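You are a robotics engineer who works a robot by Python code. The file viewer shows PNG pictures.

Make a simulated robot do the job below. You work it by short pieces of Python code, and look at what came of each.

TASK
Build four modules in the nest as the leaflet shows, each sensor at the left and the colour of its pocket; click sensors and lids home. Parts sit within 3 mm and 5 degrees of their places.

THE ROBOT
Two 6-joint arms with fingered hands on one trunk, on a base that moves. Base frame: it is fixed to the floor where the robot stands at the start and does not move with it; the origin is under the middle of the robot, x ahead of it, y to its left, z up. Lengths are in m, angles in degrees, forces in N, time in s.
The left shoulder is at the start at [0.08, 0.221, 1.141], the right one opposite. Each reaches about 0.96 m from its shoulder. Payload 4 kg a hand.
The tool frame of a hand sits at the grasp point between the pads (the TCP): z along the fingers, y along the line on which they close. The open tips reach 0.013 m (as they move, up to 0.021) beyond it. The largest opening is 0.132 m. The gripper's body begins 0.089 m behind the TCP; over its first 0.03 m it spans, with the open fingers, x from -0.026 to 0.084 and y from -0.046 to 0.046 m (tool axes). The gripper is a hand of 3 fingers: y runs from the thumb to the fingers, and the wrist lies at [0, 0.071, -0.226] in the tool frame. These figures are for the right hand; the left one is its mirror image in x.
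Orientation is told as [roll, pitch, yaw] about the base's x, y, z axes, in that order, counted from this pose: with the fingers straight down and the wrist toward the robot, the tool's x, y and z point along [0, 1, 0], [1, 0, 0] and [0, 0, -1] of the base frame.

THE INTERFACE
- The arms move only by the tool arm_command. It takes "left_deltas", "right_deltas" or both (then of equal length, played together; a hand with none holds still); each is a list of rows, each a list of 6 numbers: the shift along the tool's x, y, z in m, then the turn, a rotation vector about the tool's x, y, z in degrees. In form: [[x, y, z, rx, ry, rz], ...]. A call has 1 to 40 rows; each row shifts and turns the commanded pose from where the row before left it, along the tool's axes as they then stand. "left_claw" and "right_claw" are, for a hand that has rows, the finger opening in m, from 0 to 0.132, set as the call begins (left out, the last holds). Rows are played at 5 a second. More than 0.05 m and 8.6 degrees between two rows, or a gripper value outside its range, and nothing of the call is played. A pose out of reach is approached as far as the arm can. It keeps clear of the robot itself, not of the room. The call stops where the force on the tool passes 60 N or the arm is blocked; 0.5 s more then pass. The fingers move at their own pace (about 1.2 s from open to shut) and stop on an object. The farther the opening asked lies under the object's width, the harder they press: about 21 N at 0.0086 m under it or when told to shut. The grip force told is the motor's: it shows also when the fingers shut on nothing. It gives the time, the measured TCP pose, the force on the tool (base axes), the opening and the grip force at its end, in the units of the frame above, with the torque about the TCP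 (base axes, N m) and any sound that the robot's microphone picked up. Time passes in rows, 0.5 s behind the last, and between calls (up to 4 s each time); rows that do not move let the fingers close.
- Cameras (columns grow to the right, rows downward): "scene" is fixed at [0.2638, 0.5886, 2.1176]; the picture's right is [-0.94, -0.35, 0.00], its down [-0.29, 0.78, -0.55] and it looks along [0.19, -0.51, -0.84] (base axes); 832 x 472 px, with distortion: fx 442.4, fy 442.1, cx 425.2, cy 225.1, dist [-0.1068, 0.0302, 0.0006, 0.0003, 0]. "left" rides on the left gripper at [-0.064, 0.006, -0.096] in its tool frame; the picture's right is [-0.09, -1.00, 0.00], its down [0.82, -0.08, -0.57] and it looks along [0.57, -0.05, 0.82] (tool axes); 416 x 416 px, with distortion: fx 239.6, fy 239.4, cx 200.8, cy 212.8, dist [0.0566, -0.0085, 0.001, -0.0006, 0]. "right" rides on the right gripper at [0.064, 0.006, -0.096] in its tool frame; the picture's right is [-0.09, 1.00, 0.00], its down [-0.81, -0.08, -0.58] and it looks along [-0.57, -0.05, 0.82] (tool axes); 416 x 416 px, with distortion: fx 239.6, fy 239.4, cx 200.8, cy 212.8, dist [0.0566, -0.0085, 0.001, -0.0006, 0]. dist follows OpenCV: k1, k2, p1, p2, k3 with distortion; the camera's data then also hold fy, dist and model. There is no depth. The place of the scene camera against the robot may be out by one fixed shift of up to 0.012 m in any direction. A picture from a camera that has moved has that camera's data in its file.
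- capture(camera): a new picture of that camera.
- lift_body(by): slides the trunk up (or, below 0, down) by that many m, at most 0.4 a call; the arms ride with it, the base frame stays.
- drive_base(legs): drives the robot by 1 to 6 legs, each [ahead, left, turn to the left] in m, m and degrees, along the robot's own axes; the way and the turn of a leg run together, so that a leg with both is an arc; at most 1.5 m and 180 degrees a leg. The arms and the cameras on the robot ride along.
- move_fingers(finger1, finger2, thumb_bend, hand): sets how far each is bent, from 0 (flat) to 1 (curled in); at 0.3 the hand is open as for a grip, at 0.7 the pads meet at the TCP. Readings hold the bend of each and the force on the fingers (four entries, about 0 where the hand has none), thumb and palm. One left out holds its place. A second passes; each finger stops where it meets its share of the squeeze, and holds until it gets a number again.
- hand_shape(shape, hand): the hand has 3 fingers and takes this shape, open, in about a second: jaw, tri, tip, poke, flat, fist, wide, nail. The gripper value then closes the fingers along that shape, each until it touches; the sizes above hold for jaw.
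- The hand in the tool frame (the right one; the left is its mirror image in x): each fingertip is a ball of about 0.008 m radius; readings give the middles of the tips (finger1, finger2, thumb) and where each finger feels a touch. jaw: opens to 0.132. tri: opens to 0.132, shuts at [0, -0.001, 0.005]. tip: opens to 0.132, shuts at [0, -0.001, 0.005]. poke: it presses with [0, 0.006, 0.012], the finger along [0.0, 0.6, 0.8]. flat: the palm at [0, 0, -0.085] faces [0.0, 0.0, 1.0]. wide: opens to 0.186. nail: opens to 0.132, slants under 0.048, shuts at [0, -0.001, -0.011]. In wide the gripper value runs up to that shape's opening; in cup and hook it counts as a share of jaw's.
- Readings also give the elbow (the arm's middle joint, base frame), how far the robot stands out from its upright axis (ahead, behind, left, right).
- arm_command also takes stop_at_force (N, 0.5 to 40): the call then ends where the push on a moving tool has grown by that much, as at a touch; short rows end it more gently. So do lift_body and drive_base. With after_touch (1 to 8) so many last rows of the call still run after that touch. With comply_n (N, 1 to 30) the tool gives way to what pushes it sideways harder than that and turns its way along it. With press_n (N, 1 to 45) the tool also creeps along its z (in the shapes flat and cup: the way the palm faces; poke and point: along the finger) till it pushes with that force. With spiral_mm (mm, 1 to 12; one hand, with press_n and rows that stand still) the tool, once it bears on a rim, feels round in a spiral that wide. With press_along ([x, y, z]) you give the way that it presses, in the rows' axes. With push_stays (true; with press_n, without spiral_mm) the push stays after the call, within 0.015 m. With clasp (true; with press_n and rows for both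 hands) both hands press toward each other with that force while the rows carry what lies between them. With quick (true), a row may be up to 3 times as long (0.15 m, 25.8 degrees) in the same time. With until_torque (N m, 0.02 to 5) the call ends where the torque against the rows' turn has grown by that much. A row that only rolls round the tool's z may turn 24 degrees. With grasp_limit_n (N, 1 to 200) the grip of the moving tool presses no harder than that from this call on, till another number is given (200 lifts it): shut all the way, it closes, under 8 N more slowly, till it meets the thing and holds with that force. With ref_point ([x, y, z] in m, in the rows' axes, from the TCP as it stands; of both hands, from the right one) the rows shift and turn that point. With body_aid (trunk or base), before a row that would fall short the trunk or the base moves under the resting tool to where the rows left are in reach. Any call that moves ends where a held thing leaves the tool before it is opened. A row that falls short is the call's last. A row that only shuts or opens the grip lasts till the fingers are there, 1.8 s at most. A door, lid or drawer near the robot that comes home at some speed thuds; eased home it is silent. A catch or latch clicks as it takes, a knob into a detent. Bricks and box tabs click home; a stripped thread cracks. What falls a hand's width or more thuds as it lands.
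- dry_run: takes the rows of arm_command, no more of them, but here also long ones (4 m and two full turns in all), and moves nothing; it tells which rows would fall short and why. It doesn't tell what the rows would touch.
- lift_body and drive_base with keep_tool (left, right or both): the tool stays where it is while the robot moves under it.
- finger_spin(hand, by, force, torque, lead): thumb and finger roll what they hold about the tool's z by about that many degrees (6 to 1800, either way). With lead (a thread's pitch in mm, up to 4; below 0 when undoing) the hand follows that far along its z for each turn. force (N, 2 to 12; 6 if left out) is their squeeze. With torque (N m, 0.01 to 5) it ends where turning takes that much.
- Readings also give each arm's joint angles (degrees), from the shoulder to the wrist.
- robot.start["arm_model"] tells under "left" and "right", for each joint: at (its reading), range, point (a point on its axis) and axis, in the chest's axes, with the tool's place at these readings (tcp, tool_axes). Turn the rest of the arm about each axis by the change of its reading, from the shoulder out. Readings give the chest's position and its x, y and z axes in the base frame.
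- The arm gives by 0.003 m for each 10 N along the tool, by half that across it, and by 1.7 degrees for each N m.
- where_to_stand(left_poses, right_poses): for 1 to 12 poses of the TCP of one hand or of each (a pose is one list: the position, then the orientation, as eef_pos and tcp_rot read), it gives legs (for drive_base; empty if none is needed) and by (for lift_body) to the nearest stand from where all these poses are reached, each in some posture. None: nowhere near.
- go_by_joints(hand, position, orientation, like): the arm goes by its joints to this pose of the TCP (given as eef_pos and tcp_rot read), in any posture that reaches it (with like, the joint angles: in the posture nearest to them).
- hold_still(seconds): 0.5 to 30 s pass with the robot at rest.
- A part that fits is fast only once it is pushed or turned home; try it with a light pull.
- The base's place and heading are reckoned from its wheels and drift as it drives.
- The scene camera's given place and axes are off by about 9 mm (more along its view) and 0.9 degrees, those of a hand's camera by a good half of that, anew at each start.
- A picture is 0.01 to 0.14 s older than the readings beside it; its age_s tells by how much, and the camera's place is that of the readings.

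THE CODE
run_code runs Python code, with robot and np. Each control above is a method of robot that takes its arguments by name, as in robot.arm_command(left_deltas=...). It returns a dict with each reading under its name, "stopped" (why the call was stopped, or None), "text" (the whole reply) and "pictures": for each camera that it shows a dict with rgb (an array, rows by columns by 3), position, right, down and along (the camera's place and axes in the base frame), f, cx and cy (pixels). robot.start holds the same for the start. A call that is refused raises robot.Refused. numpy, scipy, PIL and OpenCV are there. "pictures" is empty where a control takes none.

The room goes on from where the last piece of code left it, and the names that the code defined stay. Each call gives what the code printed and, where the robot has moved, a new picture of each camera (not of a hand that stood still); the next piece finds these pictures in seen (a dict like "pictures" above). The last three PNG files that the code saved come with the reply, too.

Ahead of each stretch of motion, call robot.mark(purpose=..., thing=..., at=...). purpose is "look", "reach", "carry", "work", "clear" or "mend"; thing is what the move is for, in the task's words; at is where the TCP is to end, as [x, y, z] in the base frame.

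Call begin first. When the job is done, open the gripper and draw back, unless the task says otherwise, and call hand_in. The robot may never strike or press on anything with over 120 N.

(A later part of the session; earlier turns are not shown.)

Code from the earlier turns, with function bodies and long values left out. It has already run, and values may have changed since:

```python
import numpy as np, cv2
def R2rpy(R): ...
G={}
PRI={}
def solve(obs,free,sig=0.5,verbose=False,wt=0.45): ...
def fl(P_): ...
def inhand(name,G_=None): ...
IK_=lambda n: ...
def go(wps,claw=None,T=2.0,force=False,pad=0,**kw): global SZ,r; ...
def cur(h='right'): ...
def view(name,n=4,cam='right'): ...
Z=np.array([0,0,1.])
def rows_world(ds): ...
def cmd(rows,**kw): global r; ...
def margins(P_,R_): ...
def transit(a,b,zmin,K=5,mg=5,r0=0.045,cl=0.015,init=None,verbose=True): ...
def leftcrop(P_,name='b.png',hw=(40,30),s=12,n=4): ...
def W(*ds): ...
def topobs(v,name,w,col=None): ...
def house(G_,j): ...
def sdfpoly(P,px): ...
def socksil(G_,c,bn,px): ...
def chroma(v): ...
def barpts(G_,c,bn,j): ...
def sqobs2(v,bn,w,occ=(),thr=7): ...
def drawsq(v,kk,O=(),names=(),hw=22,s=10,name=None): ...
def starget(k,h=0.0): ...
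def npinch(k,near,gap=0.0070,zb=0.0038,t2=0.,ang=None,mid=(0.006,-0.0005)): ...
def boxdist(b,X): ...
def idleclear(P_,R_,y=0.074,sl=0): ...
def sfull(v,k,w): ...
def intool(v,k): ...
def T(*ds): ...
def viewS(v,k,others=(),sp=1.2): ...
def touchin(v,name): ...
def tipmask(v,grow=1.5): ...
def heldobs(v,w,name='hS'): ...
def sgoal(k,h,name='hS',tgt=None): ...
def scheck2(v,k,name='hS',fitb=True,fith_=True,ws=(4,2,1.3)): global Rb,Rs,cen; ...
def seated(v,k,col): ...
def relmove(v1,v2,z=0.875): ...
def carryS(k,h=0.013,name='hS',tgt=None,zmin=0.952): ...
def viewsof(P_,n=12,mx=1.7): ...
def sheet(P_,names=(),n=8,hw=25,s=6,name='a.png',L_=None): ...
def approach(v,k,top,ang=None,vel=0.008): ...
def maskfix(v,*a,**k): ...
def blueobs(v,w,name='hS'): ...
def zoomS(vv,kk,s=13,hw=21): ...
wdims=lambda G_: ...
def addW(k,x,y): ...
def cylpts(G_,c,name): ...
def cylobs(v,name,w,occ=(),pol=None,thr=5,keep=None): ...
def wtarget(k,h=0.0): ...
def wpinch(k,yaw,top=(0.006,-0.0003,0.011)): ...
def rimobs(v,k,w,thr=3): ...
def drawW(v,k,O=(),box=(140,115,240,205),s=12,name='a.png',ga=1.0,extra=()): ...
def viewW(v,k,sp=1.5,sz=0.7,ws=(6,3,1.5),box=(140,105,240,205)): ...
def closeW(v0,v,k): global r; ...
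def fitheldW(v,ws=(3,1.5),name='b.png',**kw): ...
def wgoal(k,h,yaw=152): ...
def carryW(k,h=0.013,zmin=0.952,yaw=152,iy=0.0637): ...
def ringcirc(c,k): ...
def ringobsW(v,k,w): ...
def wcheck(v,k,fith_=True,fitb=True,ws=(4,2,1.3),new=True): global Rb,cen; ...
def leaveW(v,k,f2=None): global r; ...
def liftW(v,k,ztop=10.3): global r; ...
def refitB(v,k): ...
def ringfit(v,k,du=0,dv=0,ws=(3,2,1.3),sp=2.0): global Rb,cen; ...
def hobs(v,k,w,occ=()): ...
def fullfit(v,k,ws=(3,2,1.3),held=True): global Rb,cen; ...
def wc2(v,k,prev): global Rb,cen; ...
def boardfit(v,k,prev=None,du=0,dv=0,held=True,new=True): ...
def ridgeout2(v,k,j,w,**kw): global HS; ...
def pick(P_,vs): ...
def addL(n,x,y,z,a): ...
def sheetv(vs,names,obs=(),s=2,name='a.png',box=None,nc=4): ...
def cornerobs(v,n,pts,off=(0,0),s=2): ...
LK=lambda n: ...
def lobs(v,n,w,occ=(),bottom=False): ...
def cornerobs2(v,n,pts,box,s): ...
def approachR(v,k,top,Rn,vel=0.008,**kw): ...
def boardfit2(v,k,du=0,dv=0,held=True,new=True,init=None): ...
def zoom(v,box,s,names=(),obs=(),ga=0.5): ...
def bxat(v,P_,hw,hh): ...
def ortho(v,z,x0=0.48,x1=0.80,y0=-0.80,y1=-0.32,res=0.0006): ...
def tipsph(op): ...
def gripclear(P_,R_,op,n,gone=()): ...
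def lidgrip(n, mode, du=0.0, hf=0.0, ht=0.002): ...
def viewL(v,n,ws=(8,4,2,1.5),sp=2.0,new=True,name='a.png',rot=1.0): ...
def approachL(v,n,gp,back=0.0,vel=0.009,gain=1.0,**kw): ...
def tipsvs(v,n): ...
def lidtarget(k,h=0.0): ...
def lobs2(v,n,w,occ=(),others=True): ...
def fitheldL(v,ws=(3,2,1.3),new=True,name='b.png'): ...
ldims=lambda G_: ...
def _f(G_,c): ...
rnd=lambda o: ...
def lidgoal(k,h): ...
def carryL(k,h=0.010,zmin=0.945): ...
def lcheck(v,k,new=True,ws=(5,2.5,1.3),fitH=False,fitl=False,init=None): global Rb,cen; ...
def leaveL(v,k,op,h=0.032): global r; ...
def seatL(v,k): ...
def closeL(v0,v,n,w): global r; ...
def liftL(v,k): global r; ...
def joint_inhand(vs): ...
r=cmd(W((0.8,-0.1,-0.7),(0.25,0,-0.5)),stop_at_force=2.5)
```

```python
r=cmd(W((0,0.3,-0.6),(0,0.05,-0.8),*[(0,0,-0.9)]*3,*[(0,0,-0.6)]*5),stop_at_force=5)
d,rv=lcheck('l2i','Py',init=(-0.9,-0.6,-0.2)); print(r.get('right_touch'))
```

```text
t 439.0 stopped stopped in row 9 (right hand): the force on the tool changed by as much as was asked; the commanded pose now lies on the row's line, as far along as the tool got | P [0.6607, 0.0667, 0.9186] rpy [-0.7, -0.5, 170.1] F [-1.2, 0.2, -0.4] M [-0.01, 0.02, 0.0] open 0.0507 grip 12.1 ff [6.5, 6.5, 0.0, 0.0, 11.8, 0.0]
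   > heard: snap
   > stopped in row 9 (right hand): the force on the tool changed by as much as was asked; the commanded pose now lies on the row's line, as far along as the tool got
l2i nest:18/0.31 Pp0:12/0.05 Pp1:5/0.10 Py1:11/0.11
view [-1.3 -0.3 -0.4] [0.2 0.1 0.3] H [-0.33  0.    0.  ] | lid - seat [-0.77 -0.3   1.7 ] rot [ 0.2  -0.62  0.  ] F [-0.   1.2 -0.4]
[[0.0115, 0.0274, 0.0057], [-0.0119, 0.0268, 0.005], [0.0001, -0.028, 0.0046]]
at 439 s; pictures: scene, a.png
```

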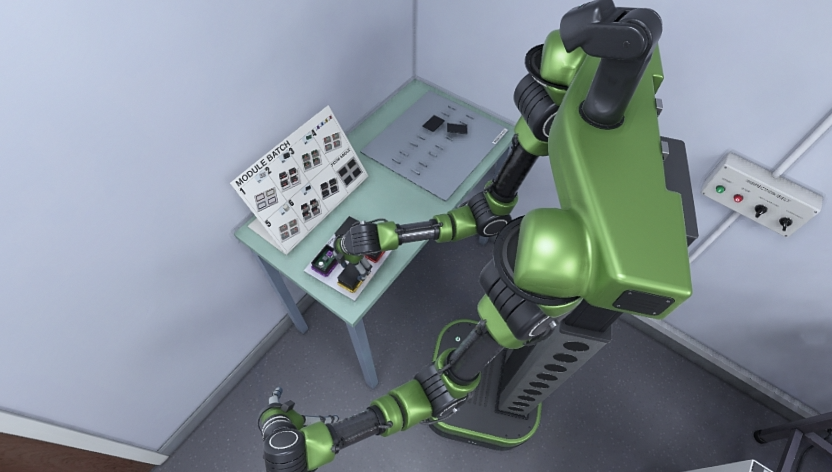

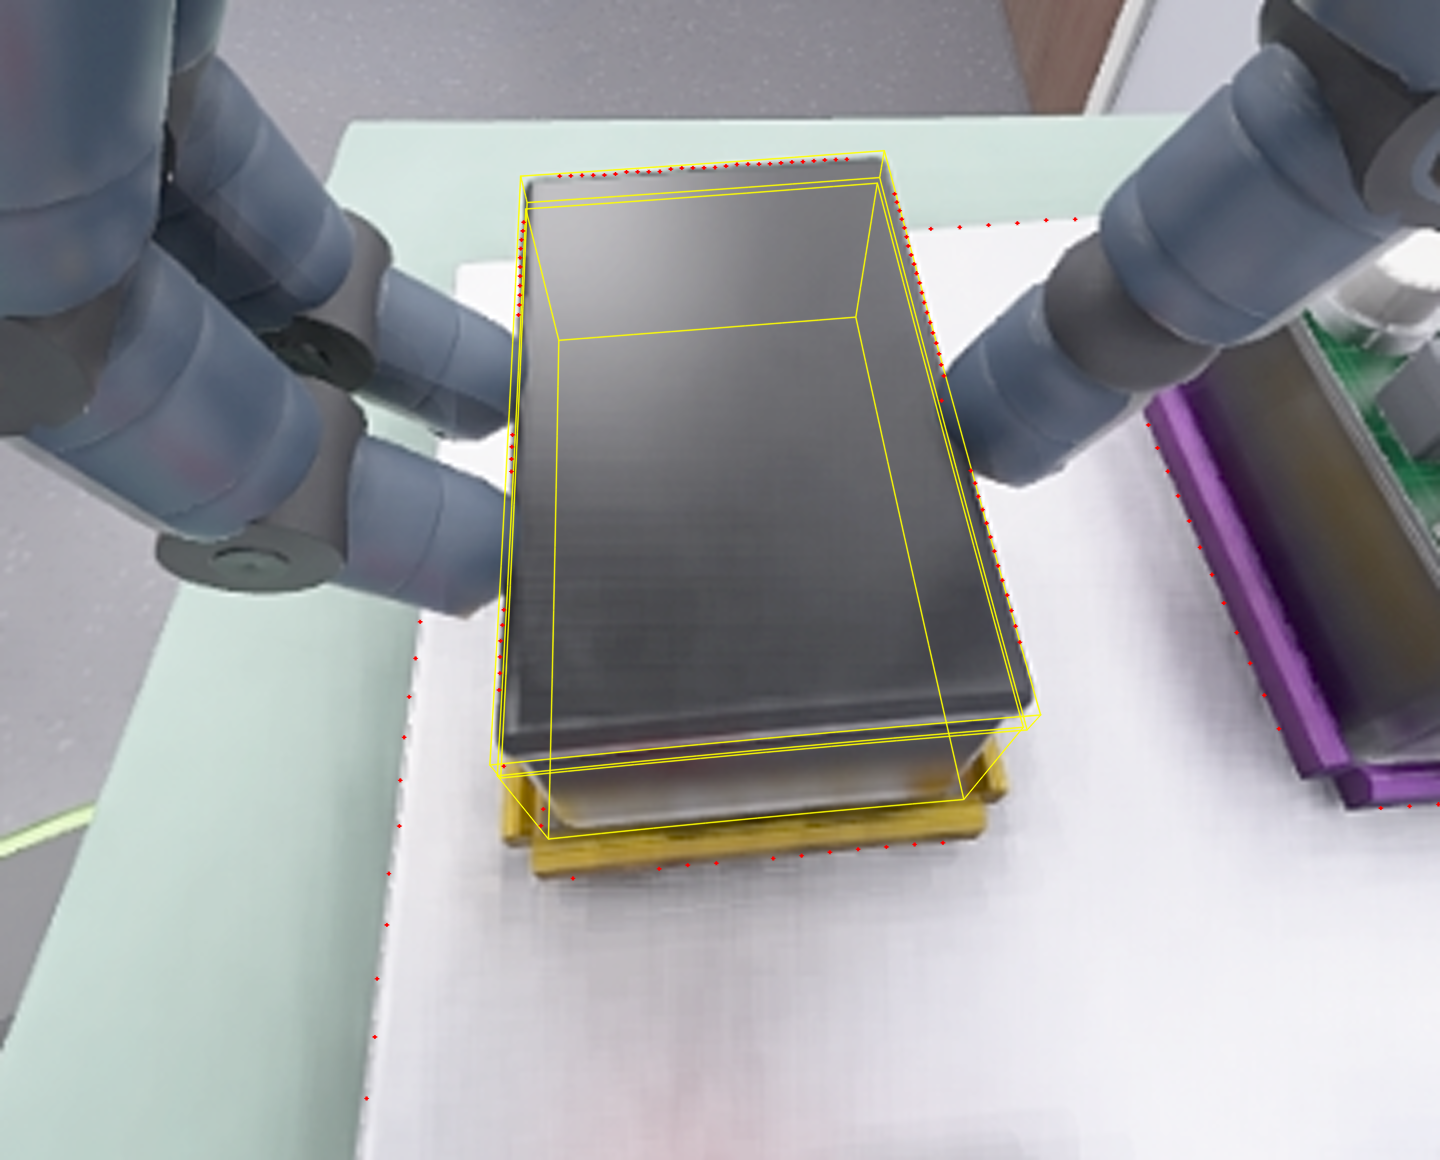

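```python
robot.mark(purpose='work',thing='lid',at=fl(cur()[0]-Z*0.001))
r=cmd(W(*[(0,0,-0.9)]*7),stop_at_force=8)
def refitHL(v):
    k0={q_:G[q_] for q_ in IK_('hL')}
    for q_ in k0: PRI[q_]=(G[q_],0.5)
    for w in (2,1.3): O=lobs2(v,'hL',w,others=False)[:1]; solve(O,IK_('hL'))
    print('slip',np.round([G[q_]-k0[q_] for q_ in k0],2))
view('l2j',n=6); maskfix('l2j',90); refitHL('l2j'); d,rv=lcheck('l2j','Py',new=False,init=(-0.9,-0.6,-0.2)); print(r.get('right_touch'))
```

```text
t 440.9 stopped stopped in row 7 (right hand): the force on the tool changed by as much as was asked; the commanded pose now lies on the row's line, as far along as the tool got | P [0.6594, 0.0671, 0.917] rpy [-0.7, -0.5, 170.1] F [-1.1, -0.9, 2.8] M [-0.02, 0.05, 0.02] open 0.0517 grip 12.1 ff [6.9, 6.8, 0.0, 0.1, 12.0, 0.0]
   > stopped in row 7 (right hand): the force on the tool changed by as much as was asked; the commanded pose now lies on the row's line, as far along as the tool got
slip [ 0.01 -0.01  1.06  0.02  0.17  0.02]
l2j nest:18/0.12 Pp0:12/0.07 Pp1:5/0.11 Py1:11/0.07
view [ 0.  -0.2 -0.3] [0.2 0.1 0.3] H [-0.33  0.    0.  ] | lid - seat [-0.59 -0.44  1.84] rot [ 0.13 -0.49  0.07] F [-1.1  0.9  2.8]
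[[0.0107, 0.0278, 0.0045], [-0.0116, 0.0286, 0.005], [0.0001, -0.0265, 0.0027]]
at 441 s; pictures: scene, a.png
```

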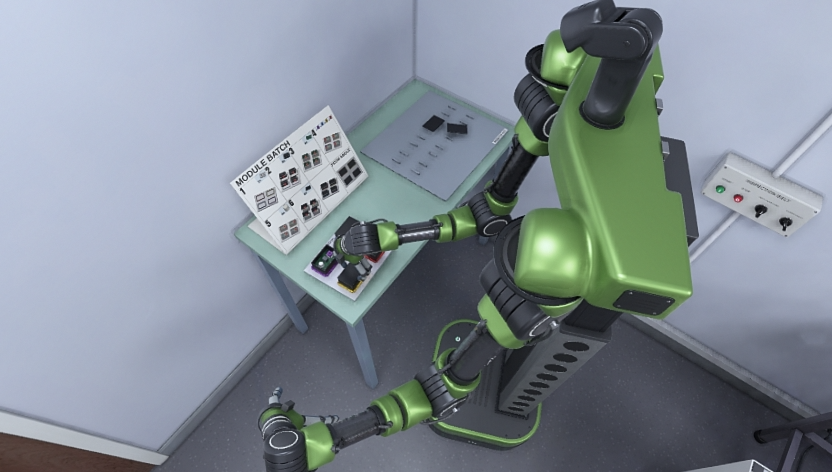

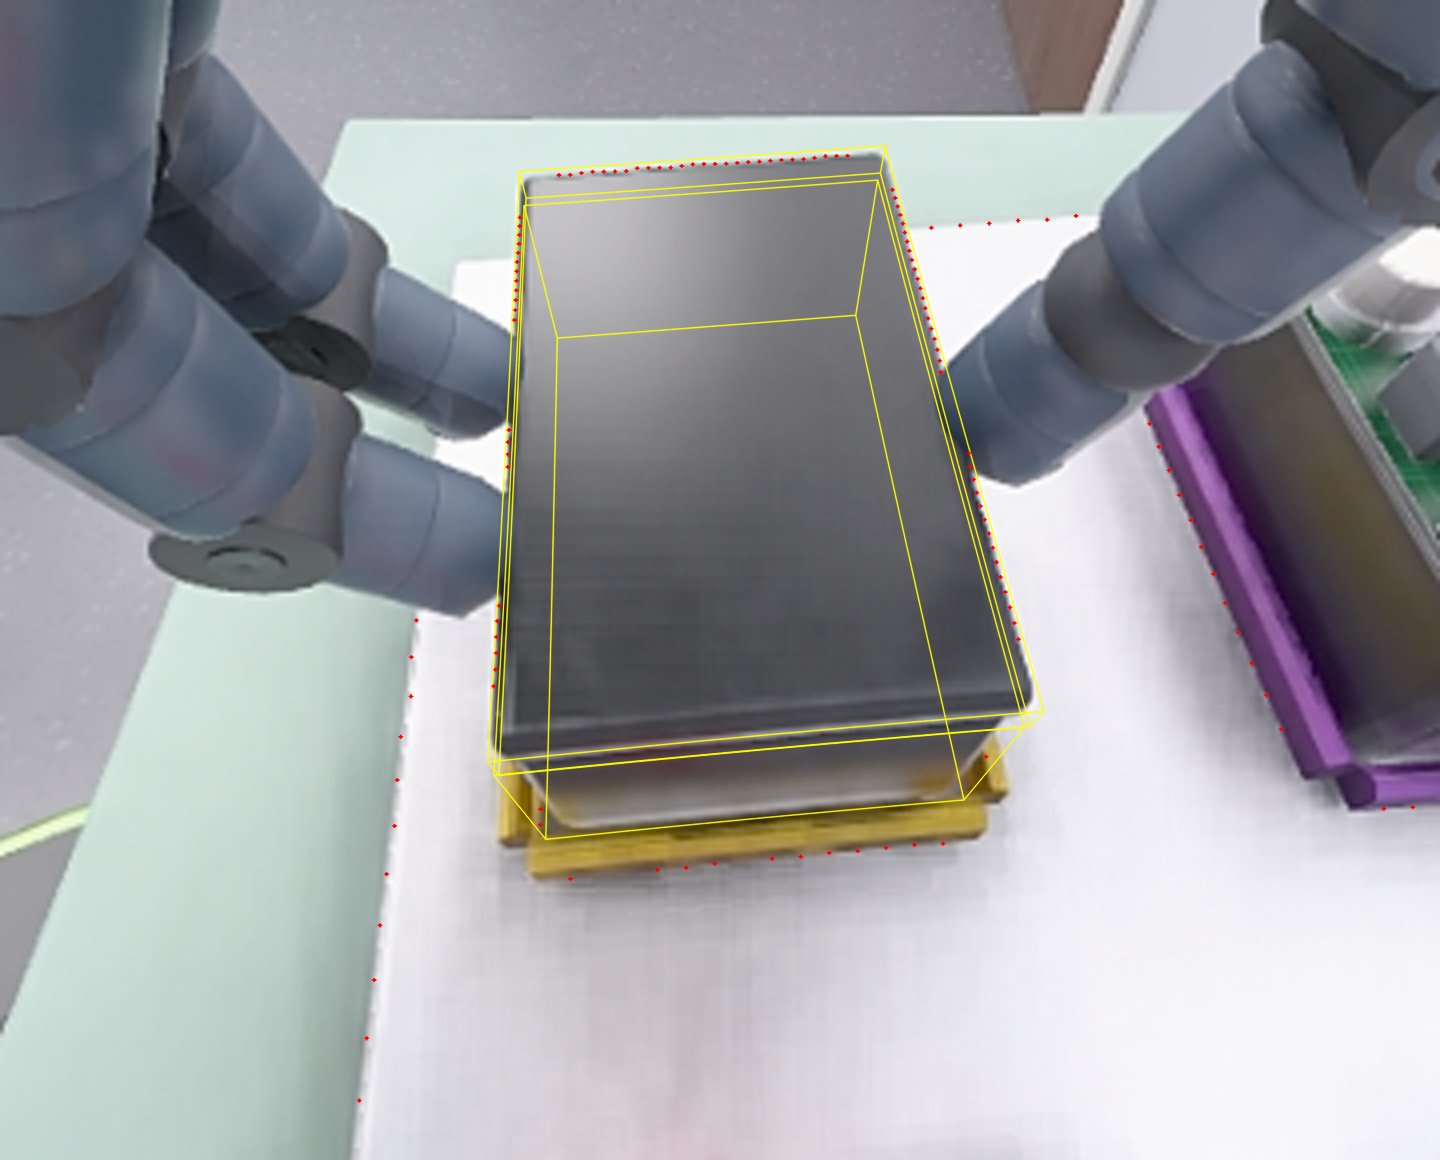

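```python
leaveL('l2k','Py',0.068)
leftcrop(lidtarget('Py')[0]-Z*0.012+np.array([0.03,-0.03,0]),hw=(60,42),s=12,n=8)
```

```text
t 443.2 stopped None | P [0.6599, 0.068, 0.9472] rpy [-0.8, -0.5, 170.1] F [-0.4, 0.4, 0.2] M [0.02, 0.02, -0.01] open 0.0678 grip 0.1 ff [0.0, 0.1, 0.0, 0.1, 0.0, 0.0]
l2k nest:29/0.17 Pp0:12/0.06 Pp1:9/0.12 Pb3:5/0.13 Py1:11/0.11 Pr3:6/0.15
l2k LPPy:107/0.15
view [-0.8 -1.   0.5] [0.2 0.2 0.3] lid vs seat {'t0': np.float64(0.34), 't1': np.float64(-0.33), 't2': np.float64(2.28), 'r0': np.float64(-0.0), 'r1': np.float64(0.99), 'r2': np.float64(-0.07)} [0.3 0.1 0.3 0.9 0.6 0.2]
at 443 s; pictures: scene, right, a.png, b.png
```

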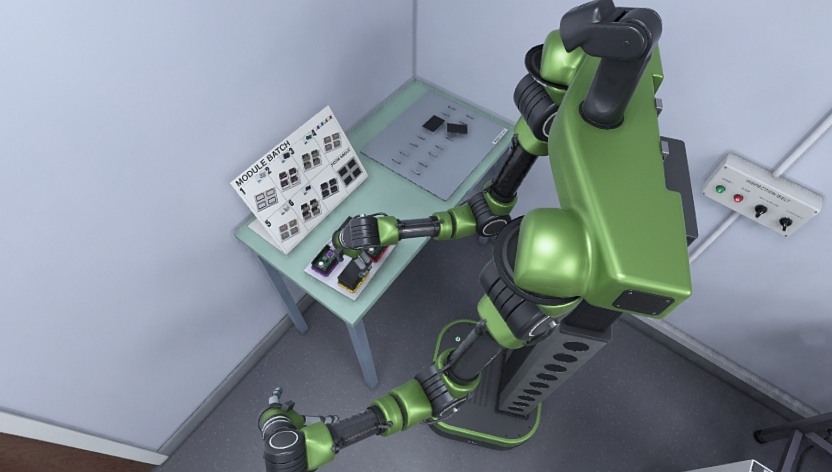

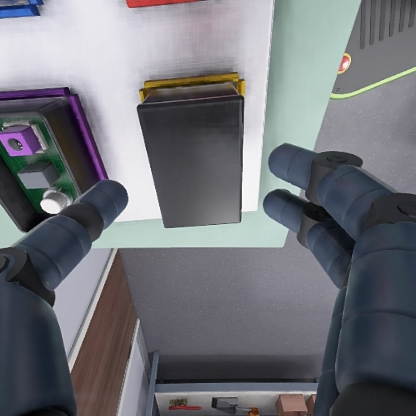

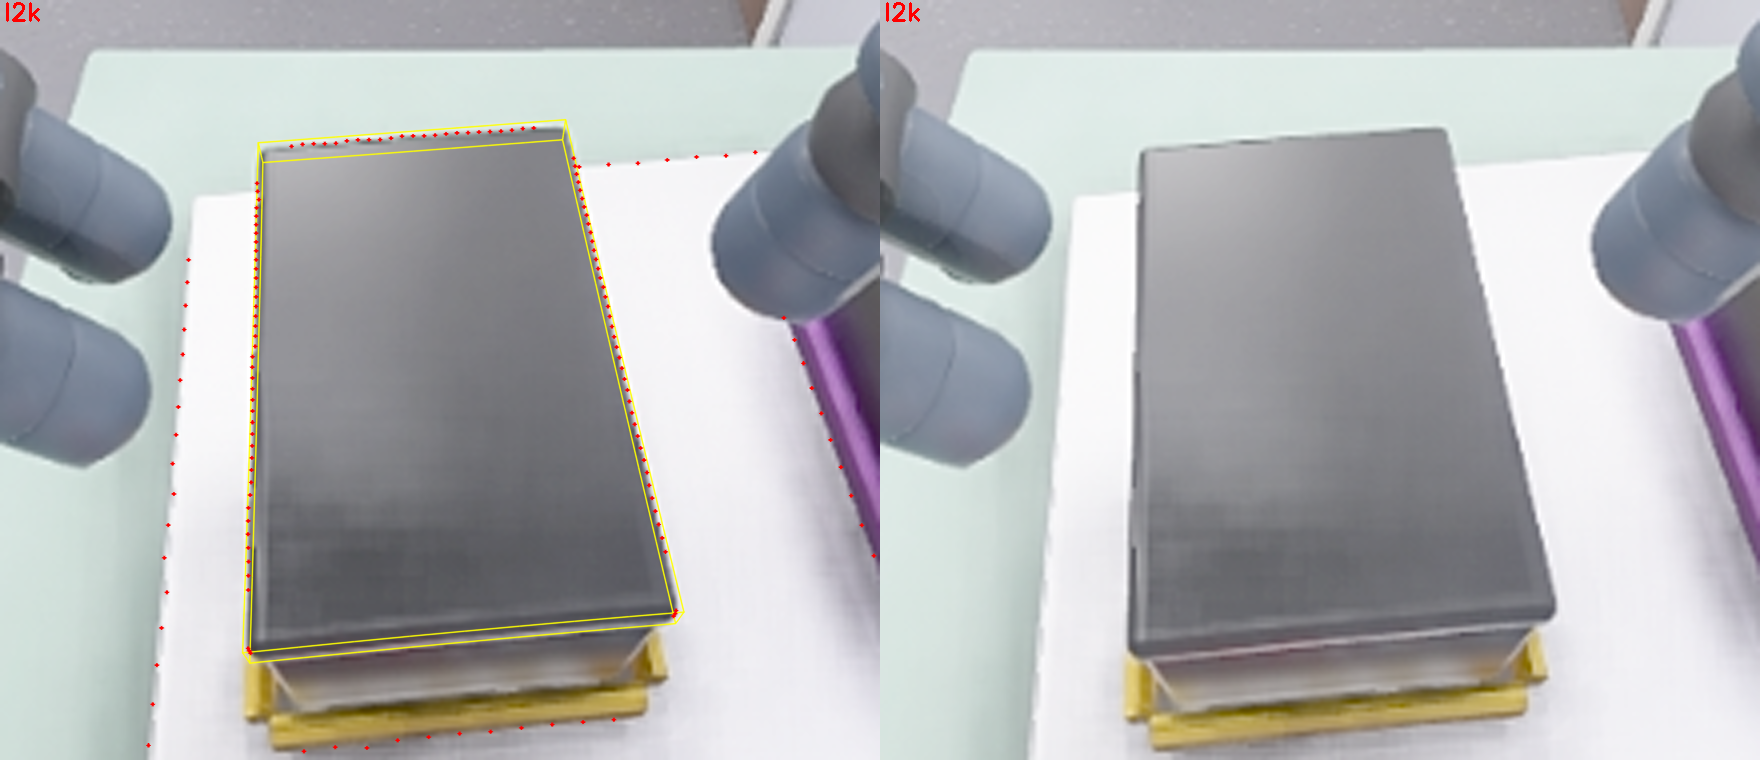

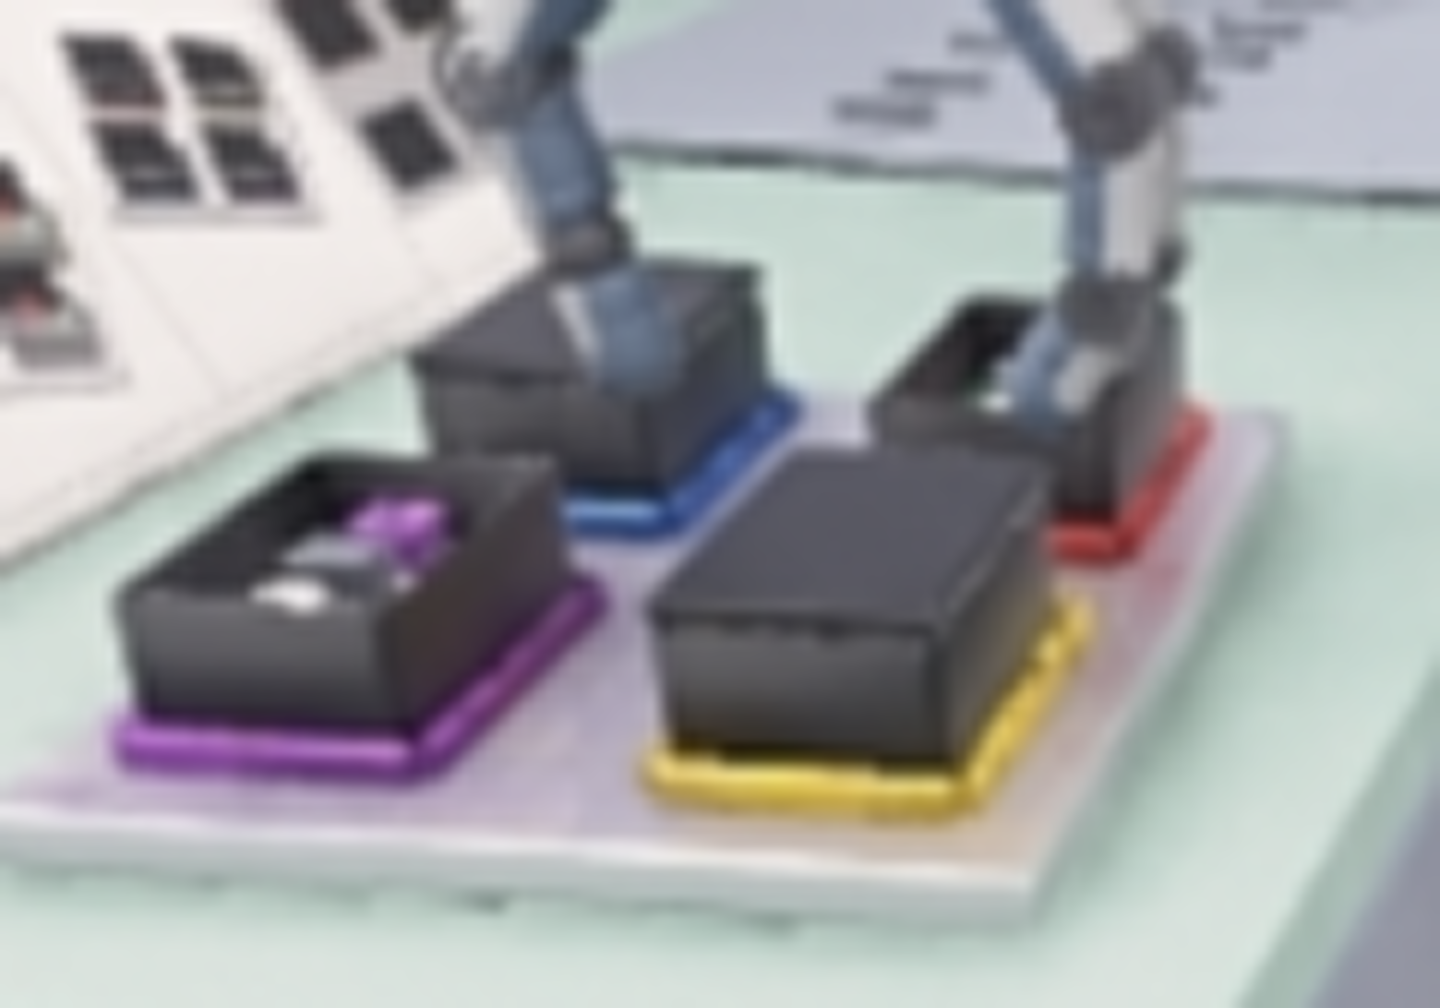

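```python
LS=['L3','L4']
GP=(0,0.006,0.0008,0.0022)
PG,RG=lidgrip('L4',*GP); print(PG,R2rpy(RG),np.round(margins(PG,RG)[0]),gripclear(PG,RG,0.063,'L4'))
pre=PG-RG[:,2]*0.026
robot.mark(purpose='reach',thing='lid',at=fl(PG))
tr_=transit(cur(),(pre+Z*0.03,RG),0.95,mg=4)
go(tr_+[(pre,RG,0.02)])
print(r['right_joint angles'])
t=viewL('l4a','L4',rot=2); tipsvs('l4a','L4')
```

```text
[ 0.5728585  -0.67650265  0.8874226 ] [ -4.98255043  -8.39804253 108.96693026] [42. 66. 93. 63. 37.  9. 28.] {'mat': np.float64(-0.4), 'table': np.float64(7.6)}
[[660, 66, 948, 170, 1, 0], [645, -58, 950, 160, 1, -2], [630, -183, 950, 149, 2, -3], [616, -307, 950, 139, 3, -4], [601, -432, 950, 129, 4, -6], [587, -556, 950, 119, 4, -7], [572, -681, 943, 108, 5, -8]]
rows 21 margins [41 15 34 39 42  6 35] max step 8.5 room 0.098 q_end [  66   29    0   59   -3  -57 -164]
t 448.7 stopped None | P [0.5769, -0.6777, 0.9151] rpy [-4.8, -8.3, 109.3] F [-0.7, -0.2, -0.4] M [0.0, 0.0, -0.01] open 0.0678 grip 0.1 ff [0.0, 0.0, 0.0, 0.0, 0.0, 0.0]
   err mm/deg [4.9 3.1 2.1] [-0.15  0.14  0.36]
[65.4, 28.5, 0.0, 60.8, -3.5, -57.3, -164.2]
l4a L4:107/0.11 L4:37/0.22
view [ 0.  -0.7 -0.1] [0.1 0.1 0.3] apq [18.3 -4.6  7.8] lid centre in tool [11.4 -0.  33. ]
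tips in lid frame [[-1.7, 41.4, 27.9], [22.7, 41.2, 28.6], [11.6, -43.8, 28.7]] tip z [0.9145 0.9171 0.9048]
at 449 s; pictures: scene, right, a.png
```

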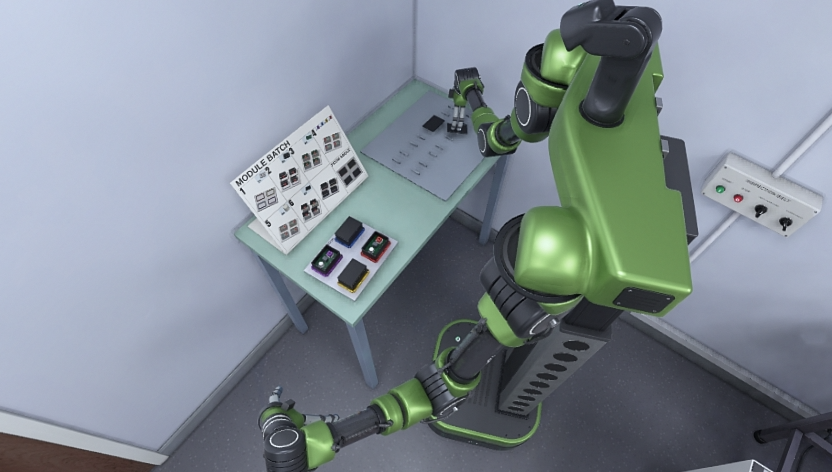

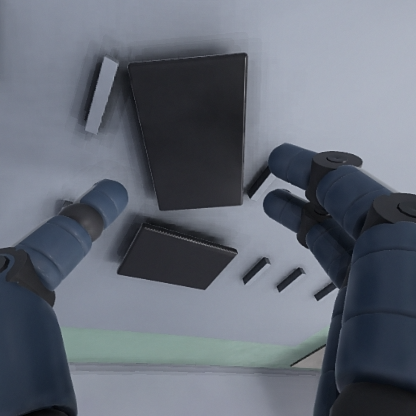

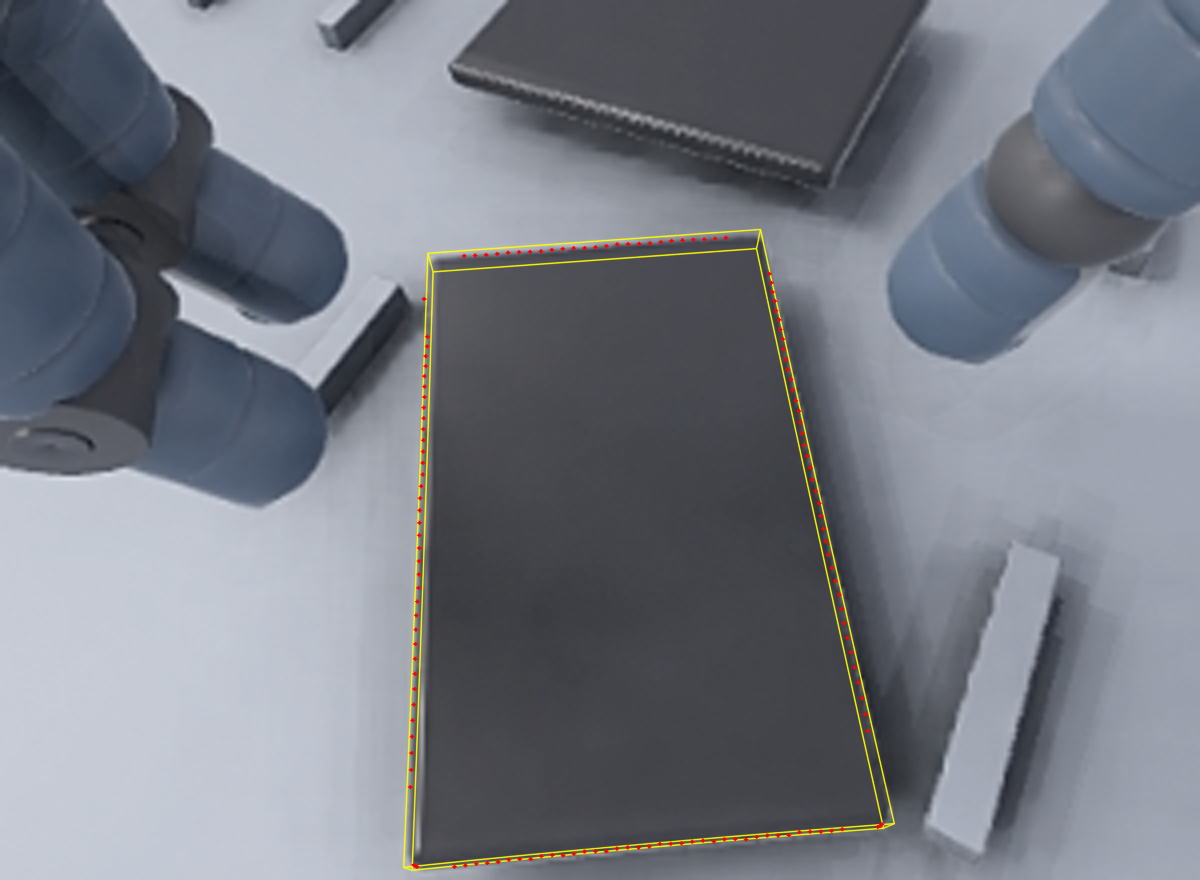

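```python
GP=(0,0.005,0.0008,0.0022)
r=approachL('l4a','L4',GP,back=0.0035,right_claw=0.063)
t=viewL('l4b','L4',ws=(5,2.5,1.5)); tipsvs('l4b','L4'); print(r.get('right_touch'),r['right_joint angles'])
```

```text
move (tool) [ 6.4 -0.1 24. ] [-0.   0.1  0.4]
t 449.9 stopped None | P [0.5706, -0.6771, 0.8894] rpy [-4.8, -8.4, 108.9] F [-0.1, -0.5, 0.1] M [-0.03, -0.03, -0.01] open 0.0621 grip 0.1 ff [0.0, 0.1, 0.0, 0.0, 0.1, 0.1]
l4b L4:110/0.15 L4:40/0.12
view [-0.3 -1.1 -0.1] [0.1 0.1 0.2] apq [18.4 -4.5  7.9] lid centre in tool [3.6 1.1 8.3]
tips in lid frame [[-8.8, 37.7, 4.4], [15.3, 38.0, 4.0], [3.9, -40.4, 3.2]] tip z [0.8903 0.8918 0.8794]
None [65.9, 28.7, 0.0, 56.3, -3.7, -53.1, -163.9]
at 450 s; pictures: scene, right, a.png
```

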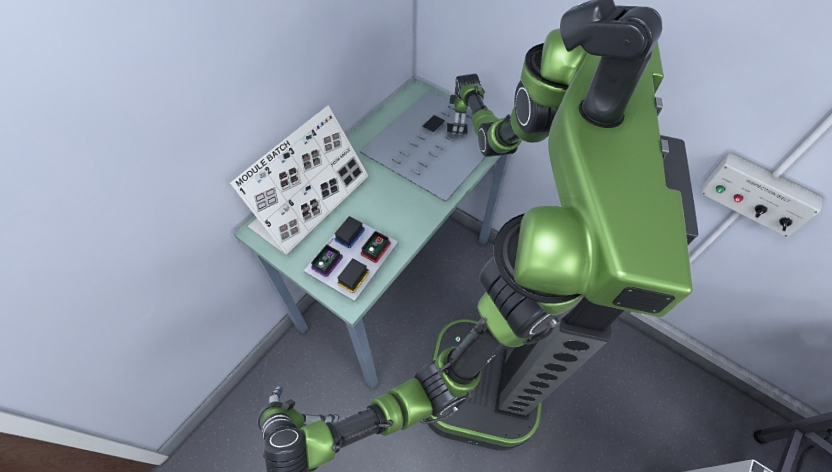

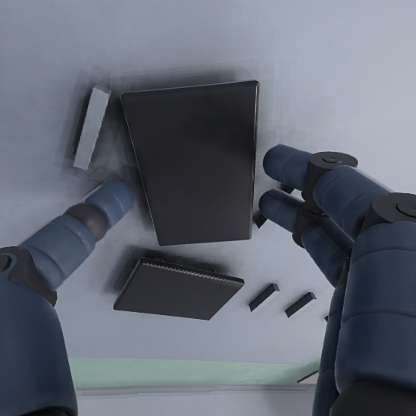

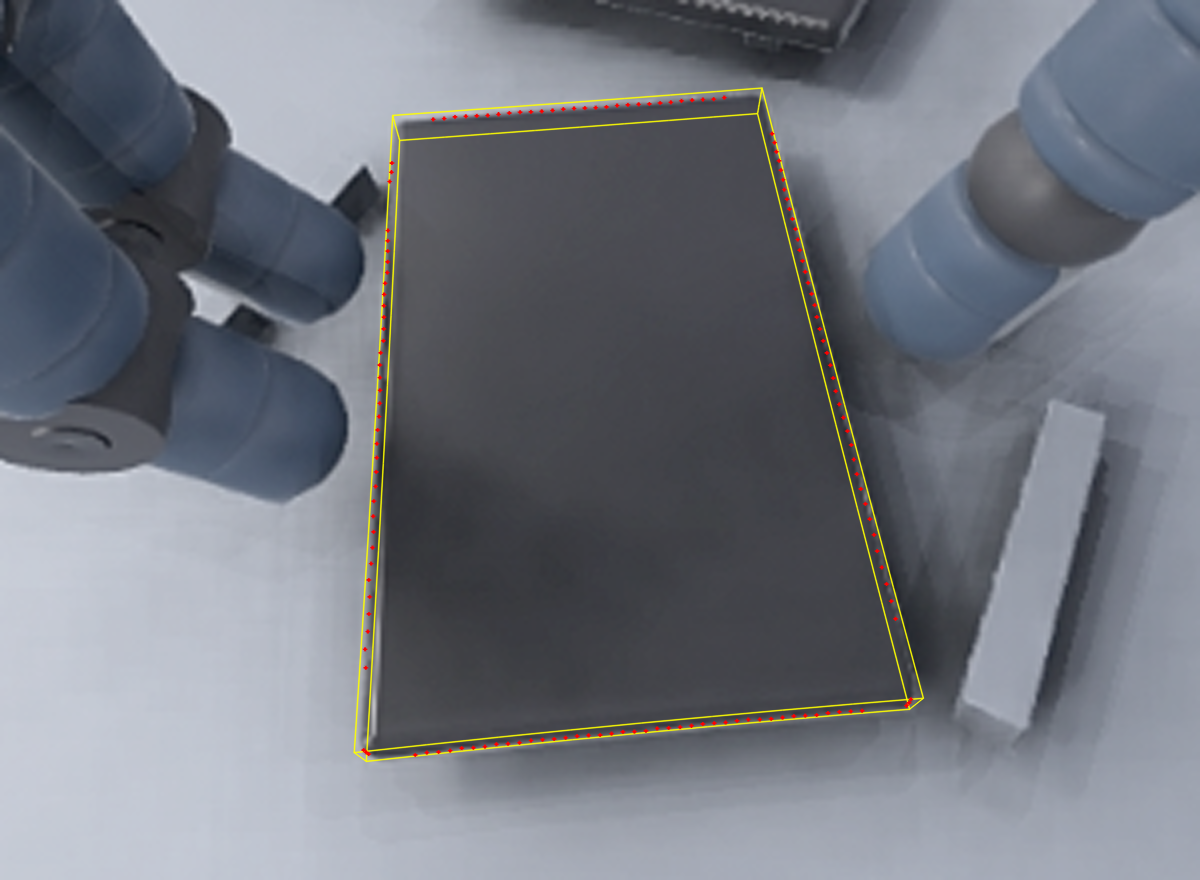

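```python
r=cmd(T((0,0.6,0.9,1.1,0,0),(0,0.3,0.7,0.5,0,0),(0,0,0.4)),stop_at_force=2.5)
t=viewL('l4c','L4',ws=(3,1.5)); tipsvs('l4c','L4'); print(r.get('right_touch'))
ok=closeL('l4c','l4d','L4',G['lW'])
```

```text
t 450.7 stopped None | P [0.5693, -0.6769, 0.8895] rpy [-4.8, -6.9, 108.9] F [0.0, 0.1, 0.0] M [0.03, 0.03, 0.01] open 0.0622 grip 0.1 ff [0.1, 0.1, 0.0, 0.0, 0.0, 0.0]
l4c L4:110/0.14 L4:40/0.14
view [-0.2 -0.8 -0.5] [0.1 0.1 0.2] apq [18.4 -4.5  7.8] lid centre in tool [ 3.  -0.2  7.5]
tips in lid frame [[-9.4, 39.1, 2.6], [14.6, 39.4, 2.1], [3.3, -39.0, 3.4]] tip z [0.8886 0.89   0.8798]
None
not closed [2.59955647 2.10407772 3.39639664]
at 451 s; pictures: scene, a.png
```

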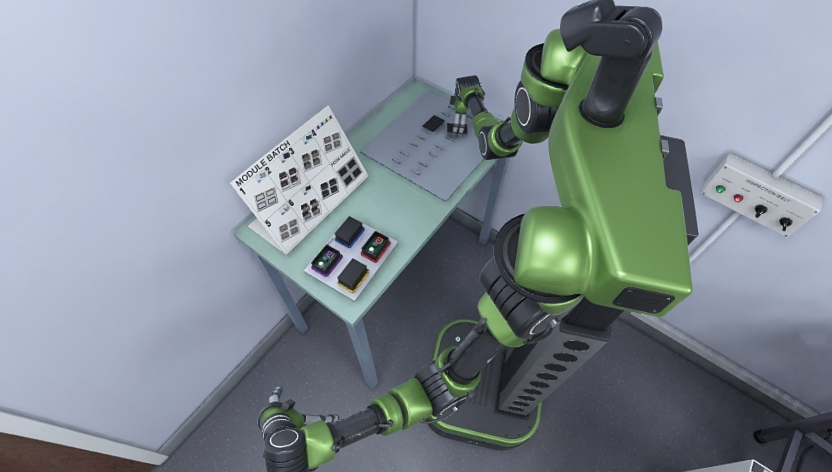

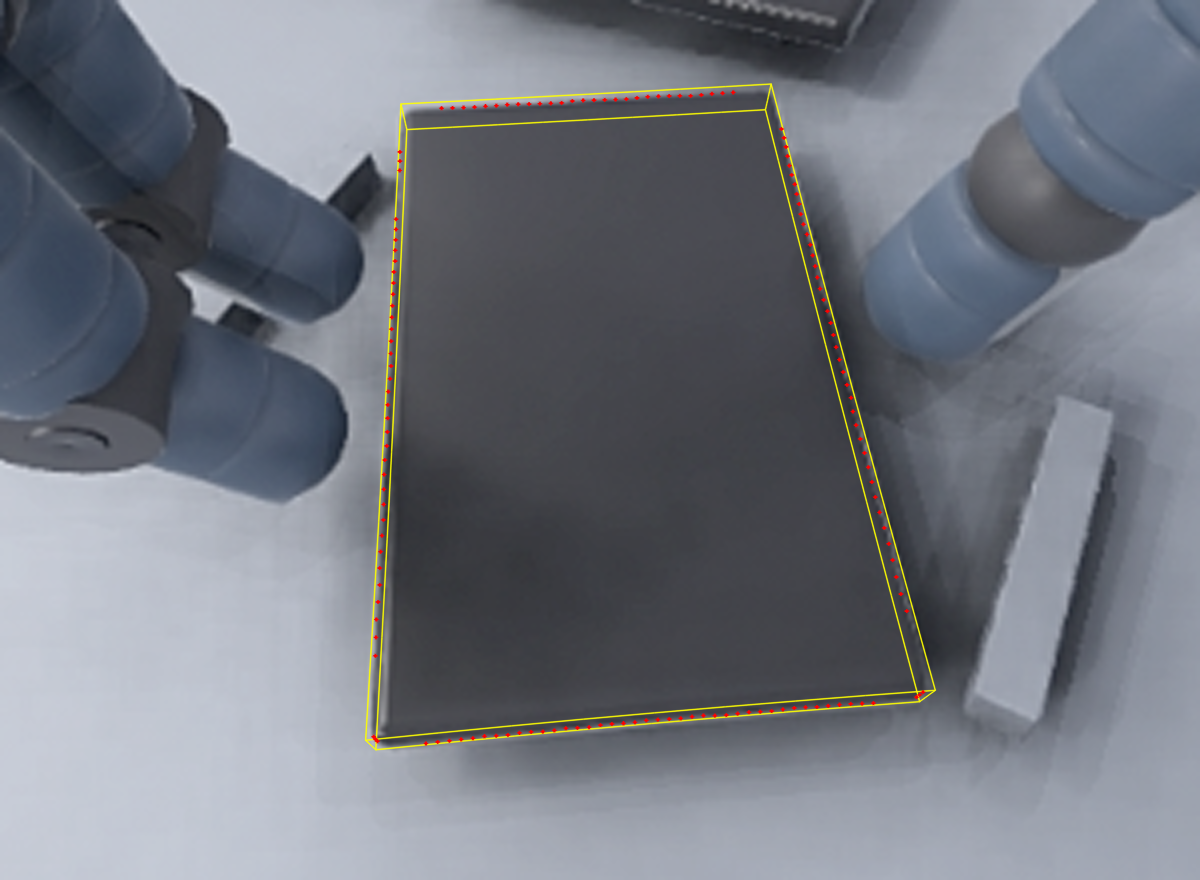

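```python
r=cmd(T((0,0,0.6),(0,0,0.4)),stop_at_force=2.5)
t=viewL('l4d','L4',ws=(3,1.5)); tipsvs('l4d','L4'); print(r.get('right_touch'))
ok=closeL('l4d','l4e','L4',G['lW'])
```

```text
t 451.4 stopped None | P [0.5701, -0.6771, 0.8878] rpy [-4.8, -6.9, 108.9] F [-0.3, 0.7, 1.0] M [0.01, -0.01, 0.03] open 0.0622 grip 0.1 ff [0.0, 0.0, 0.0, 0.1, 0.4, 0.1]
l4d L4:110/0.16 L4:40/0.14
view [-0.1 -0.5 -0.5] [0.1 0.1 0.2] apq [18.3 -4.4  7.8] lid centre in tool [2.5 0.1 5.7]
tips in lid frame [[-9.9, 38.8, 0.8], [14.1, 39.1, 0.4], [3.0, -39.3, 1.6]] tip z [0.8868 0.8882 0.878 ]
[None, None, [0.0046, -0.0434, 0.0136]]
t 452.5 stopped None | P [0.5699, -0.6768, 0.8874] rpy [-4.8, -6.9, 108.9] F [-1.1, 0.1, -0.6] M [0.0, 0.01, 0.02] open 0.0506 grip 11.9 ff [5.3, 5.4, 0.0, 0.0, 11.1, 0.0]
tips [[0.0119, 0.0338, 0.0053], [-0.0116, 0.0336, 0.0049], [0.0013, -0.0327, 0.0042]]
[[0.0115, 0.0283, 0.0054], [-0.0129, 0.0278, 0.0047], [-0.0004, -0.027, 0.0049]]
l4e hL:79/0.15 hL:40/0.12
inhand sd [0.1 0.1 0.2 0.7 0.3 0.2] centre [2.4 0.3 5.3] normal [-0.4 -0.4] tips [[-9.6, 33.5, -0.3], [13.9, 33.4, 0.2], [1.2, -32.9, 1.3]]
at 453 s; pictures: scene, right, a.png, b.png
```

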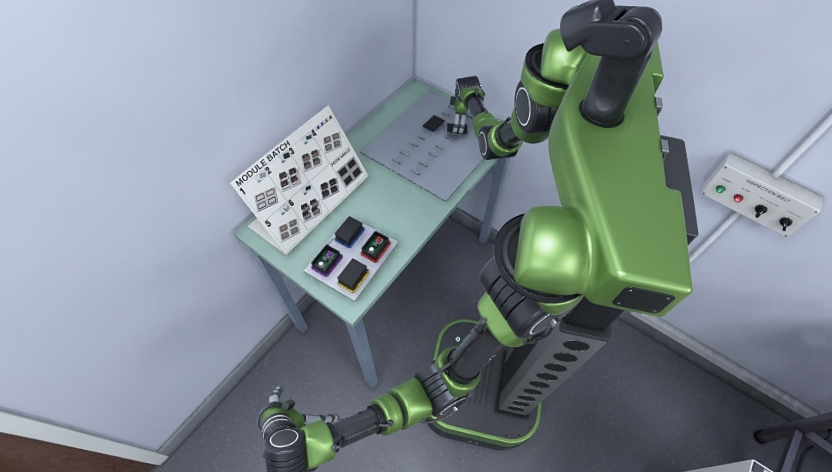

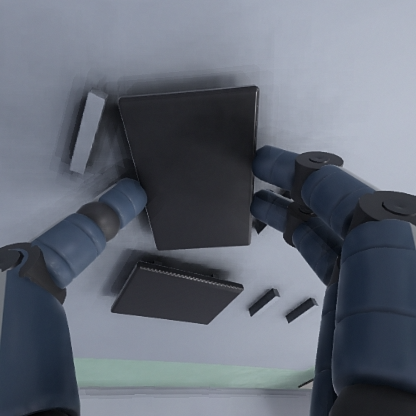

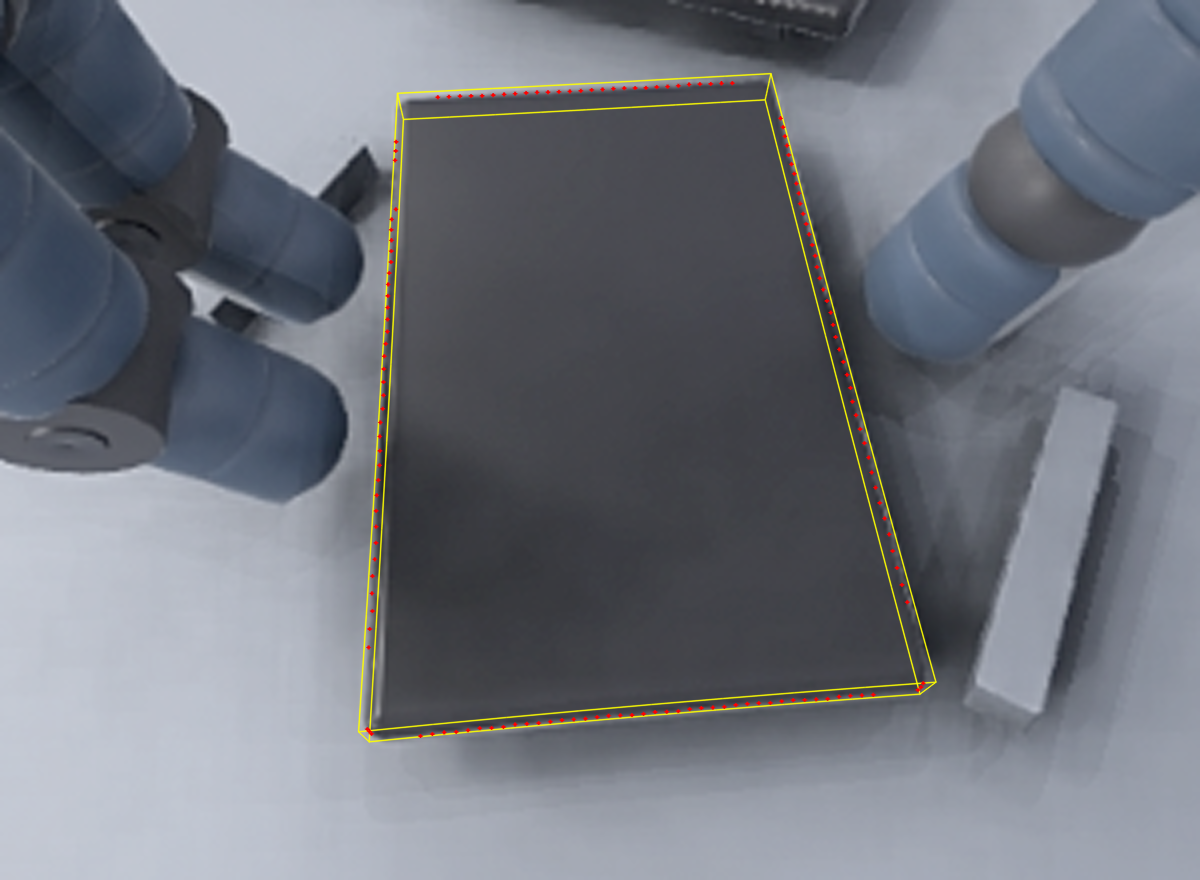

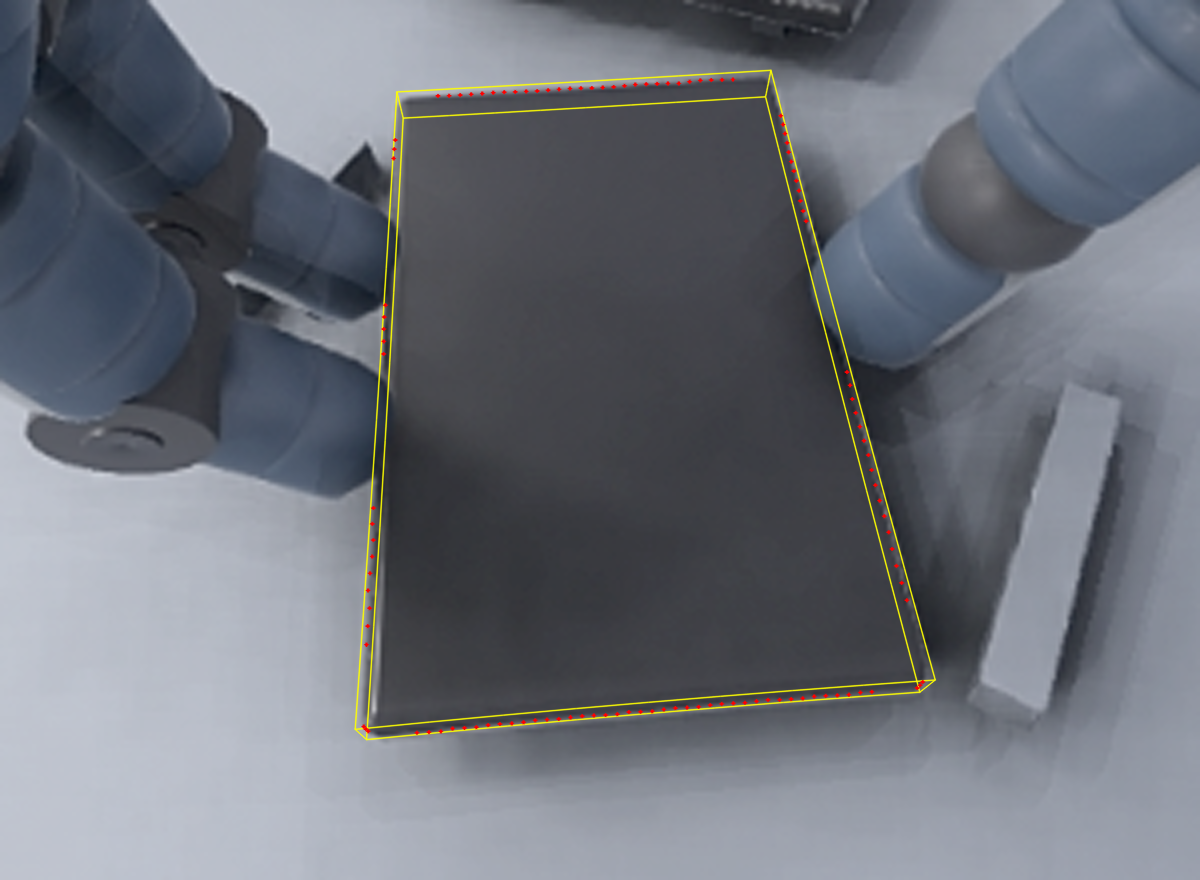

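```python
G['HPrv']=0.0; LS=['L3']
if liftL('l4f','Pr'):
    carryL('Pr',h=0.009); d,rv=lcheck('l4g','Pr')
```

```text
t 454.1 stopped None | P [0.5695, -0.6758, 0.9099] rpy [-4.8, -6.9, 108.9] F [0.4, -0.6, -1.4] M [0.01, -0.05, 0.01] open 0.0506 grip 11.7 ff [5.4, 6.0, 0.0, 0.1, 11.3, 0.0]
[[0.0123, 0.0277, 0.0047], [-0.0121, 0.0281, 0.0054], [0.0002, -0.0269, 0.0043]]
l4f hL:82/0.19 hL:40/0.11
inhand sd [0.1 0.1 0.2 0.8 0.3 0.2] centre [2.5 0.2 5.2] normal [-0.7 -0.7] tips [[-9.4, 33.6, -0.6], [14.1, 33.5, 0.1], [1.3, -32.8, 1.4]]
[ 0.6401 -0.0479  0.9253] [ -0.7   0.7 170.6]
[[571, -676, 922, 108, 5, -7], [582, -571, 945, 119, 4, -6], [594, -467, 945, 129, 3, -4], [605, -362, 945, 139, 3, -3], [617, -257, 945, 150, 2, -2], [628, -153, 945, 160, 1, -1], [640, -48, 943, 171, 1, 1]]
rows 22 margins [42 12 33 46 42  4 41] max step 7.8 room 0.107 q_end [ -16   -5    0  105  -23  -66 -144]
t 459.8 stopped None | P [0.6411, -0.0503, 0.9234] rpy [-0.5, 1.0, 170.3] F [-0.5, 0.5, -0.4] M [-0.01, -0.01, 0.02] open 0.0506 grip 12.1 ff [5.3, 5.8, 0.1, 0.0, 11.0, 0.1]
   err mm/deg [ 1.  -2.4 -1.9] [-0.26 -0.22 -0.27]
[0.55, 0.55, 0.55] [[0.0116, 0.028, 0.0046], [-0.0108, 0.0284, 0.005], [0.0, -0.0271, 0.0045]]
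l4g nest:59/0.14 Pp0:7/0.06 Pp1:1/0.47 Pb0:6/0.06 Py0:2/0.32 Py2:1/0.20 Pr1:2/0.18
view [-1.   0.1 -0.7] [0.2 0.1 0.3] H [-0.35  0.    0.26] | lid - seat [-1.92 -0.61  6.96] rot [-0.28  0.22 -0.37] F [ 0.4  0.6 -0.4]
at 460 s; pictures: scene, right, b.png, a.png
```

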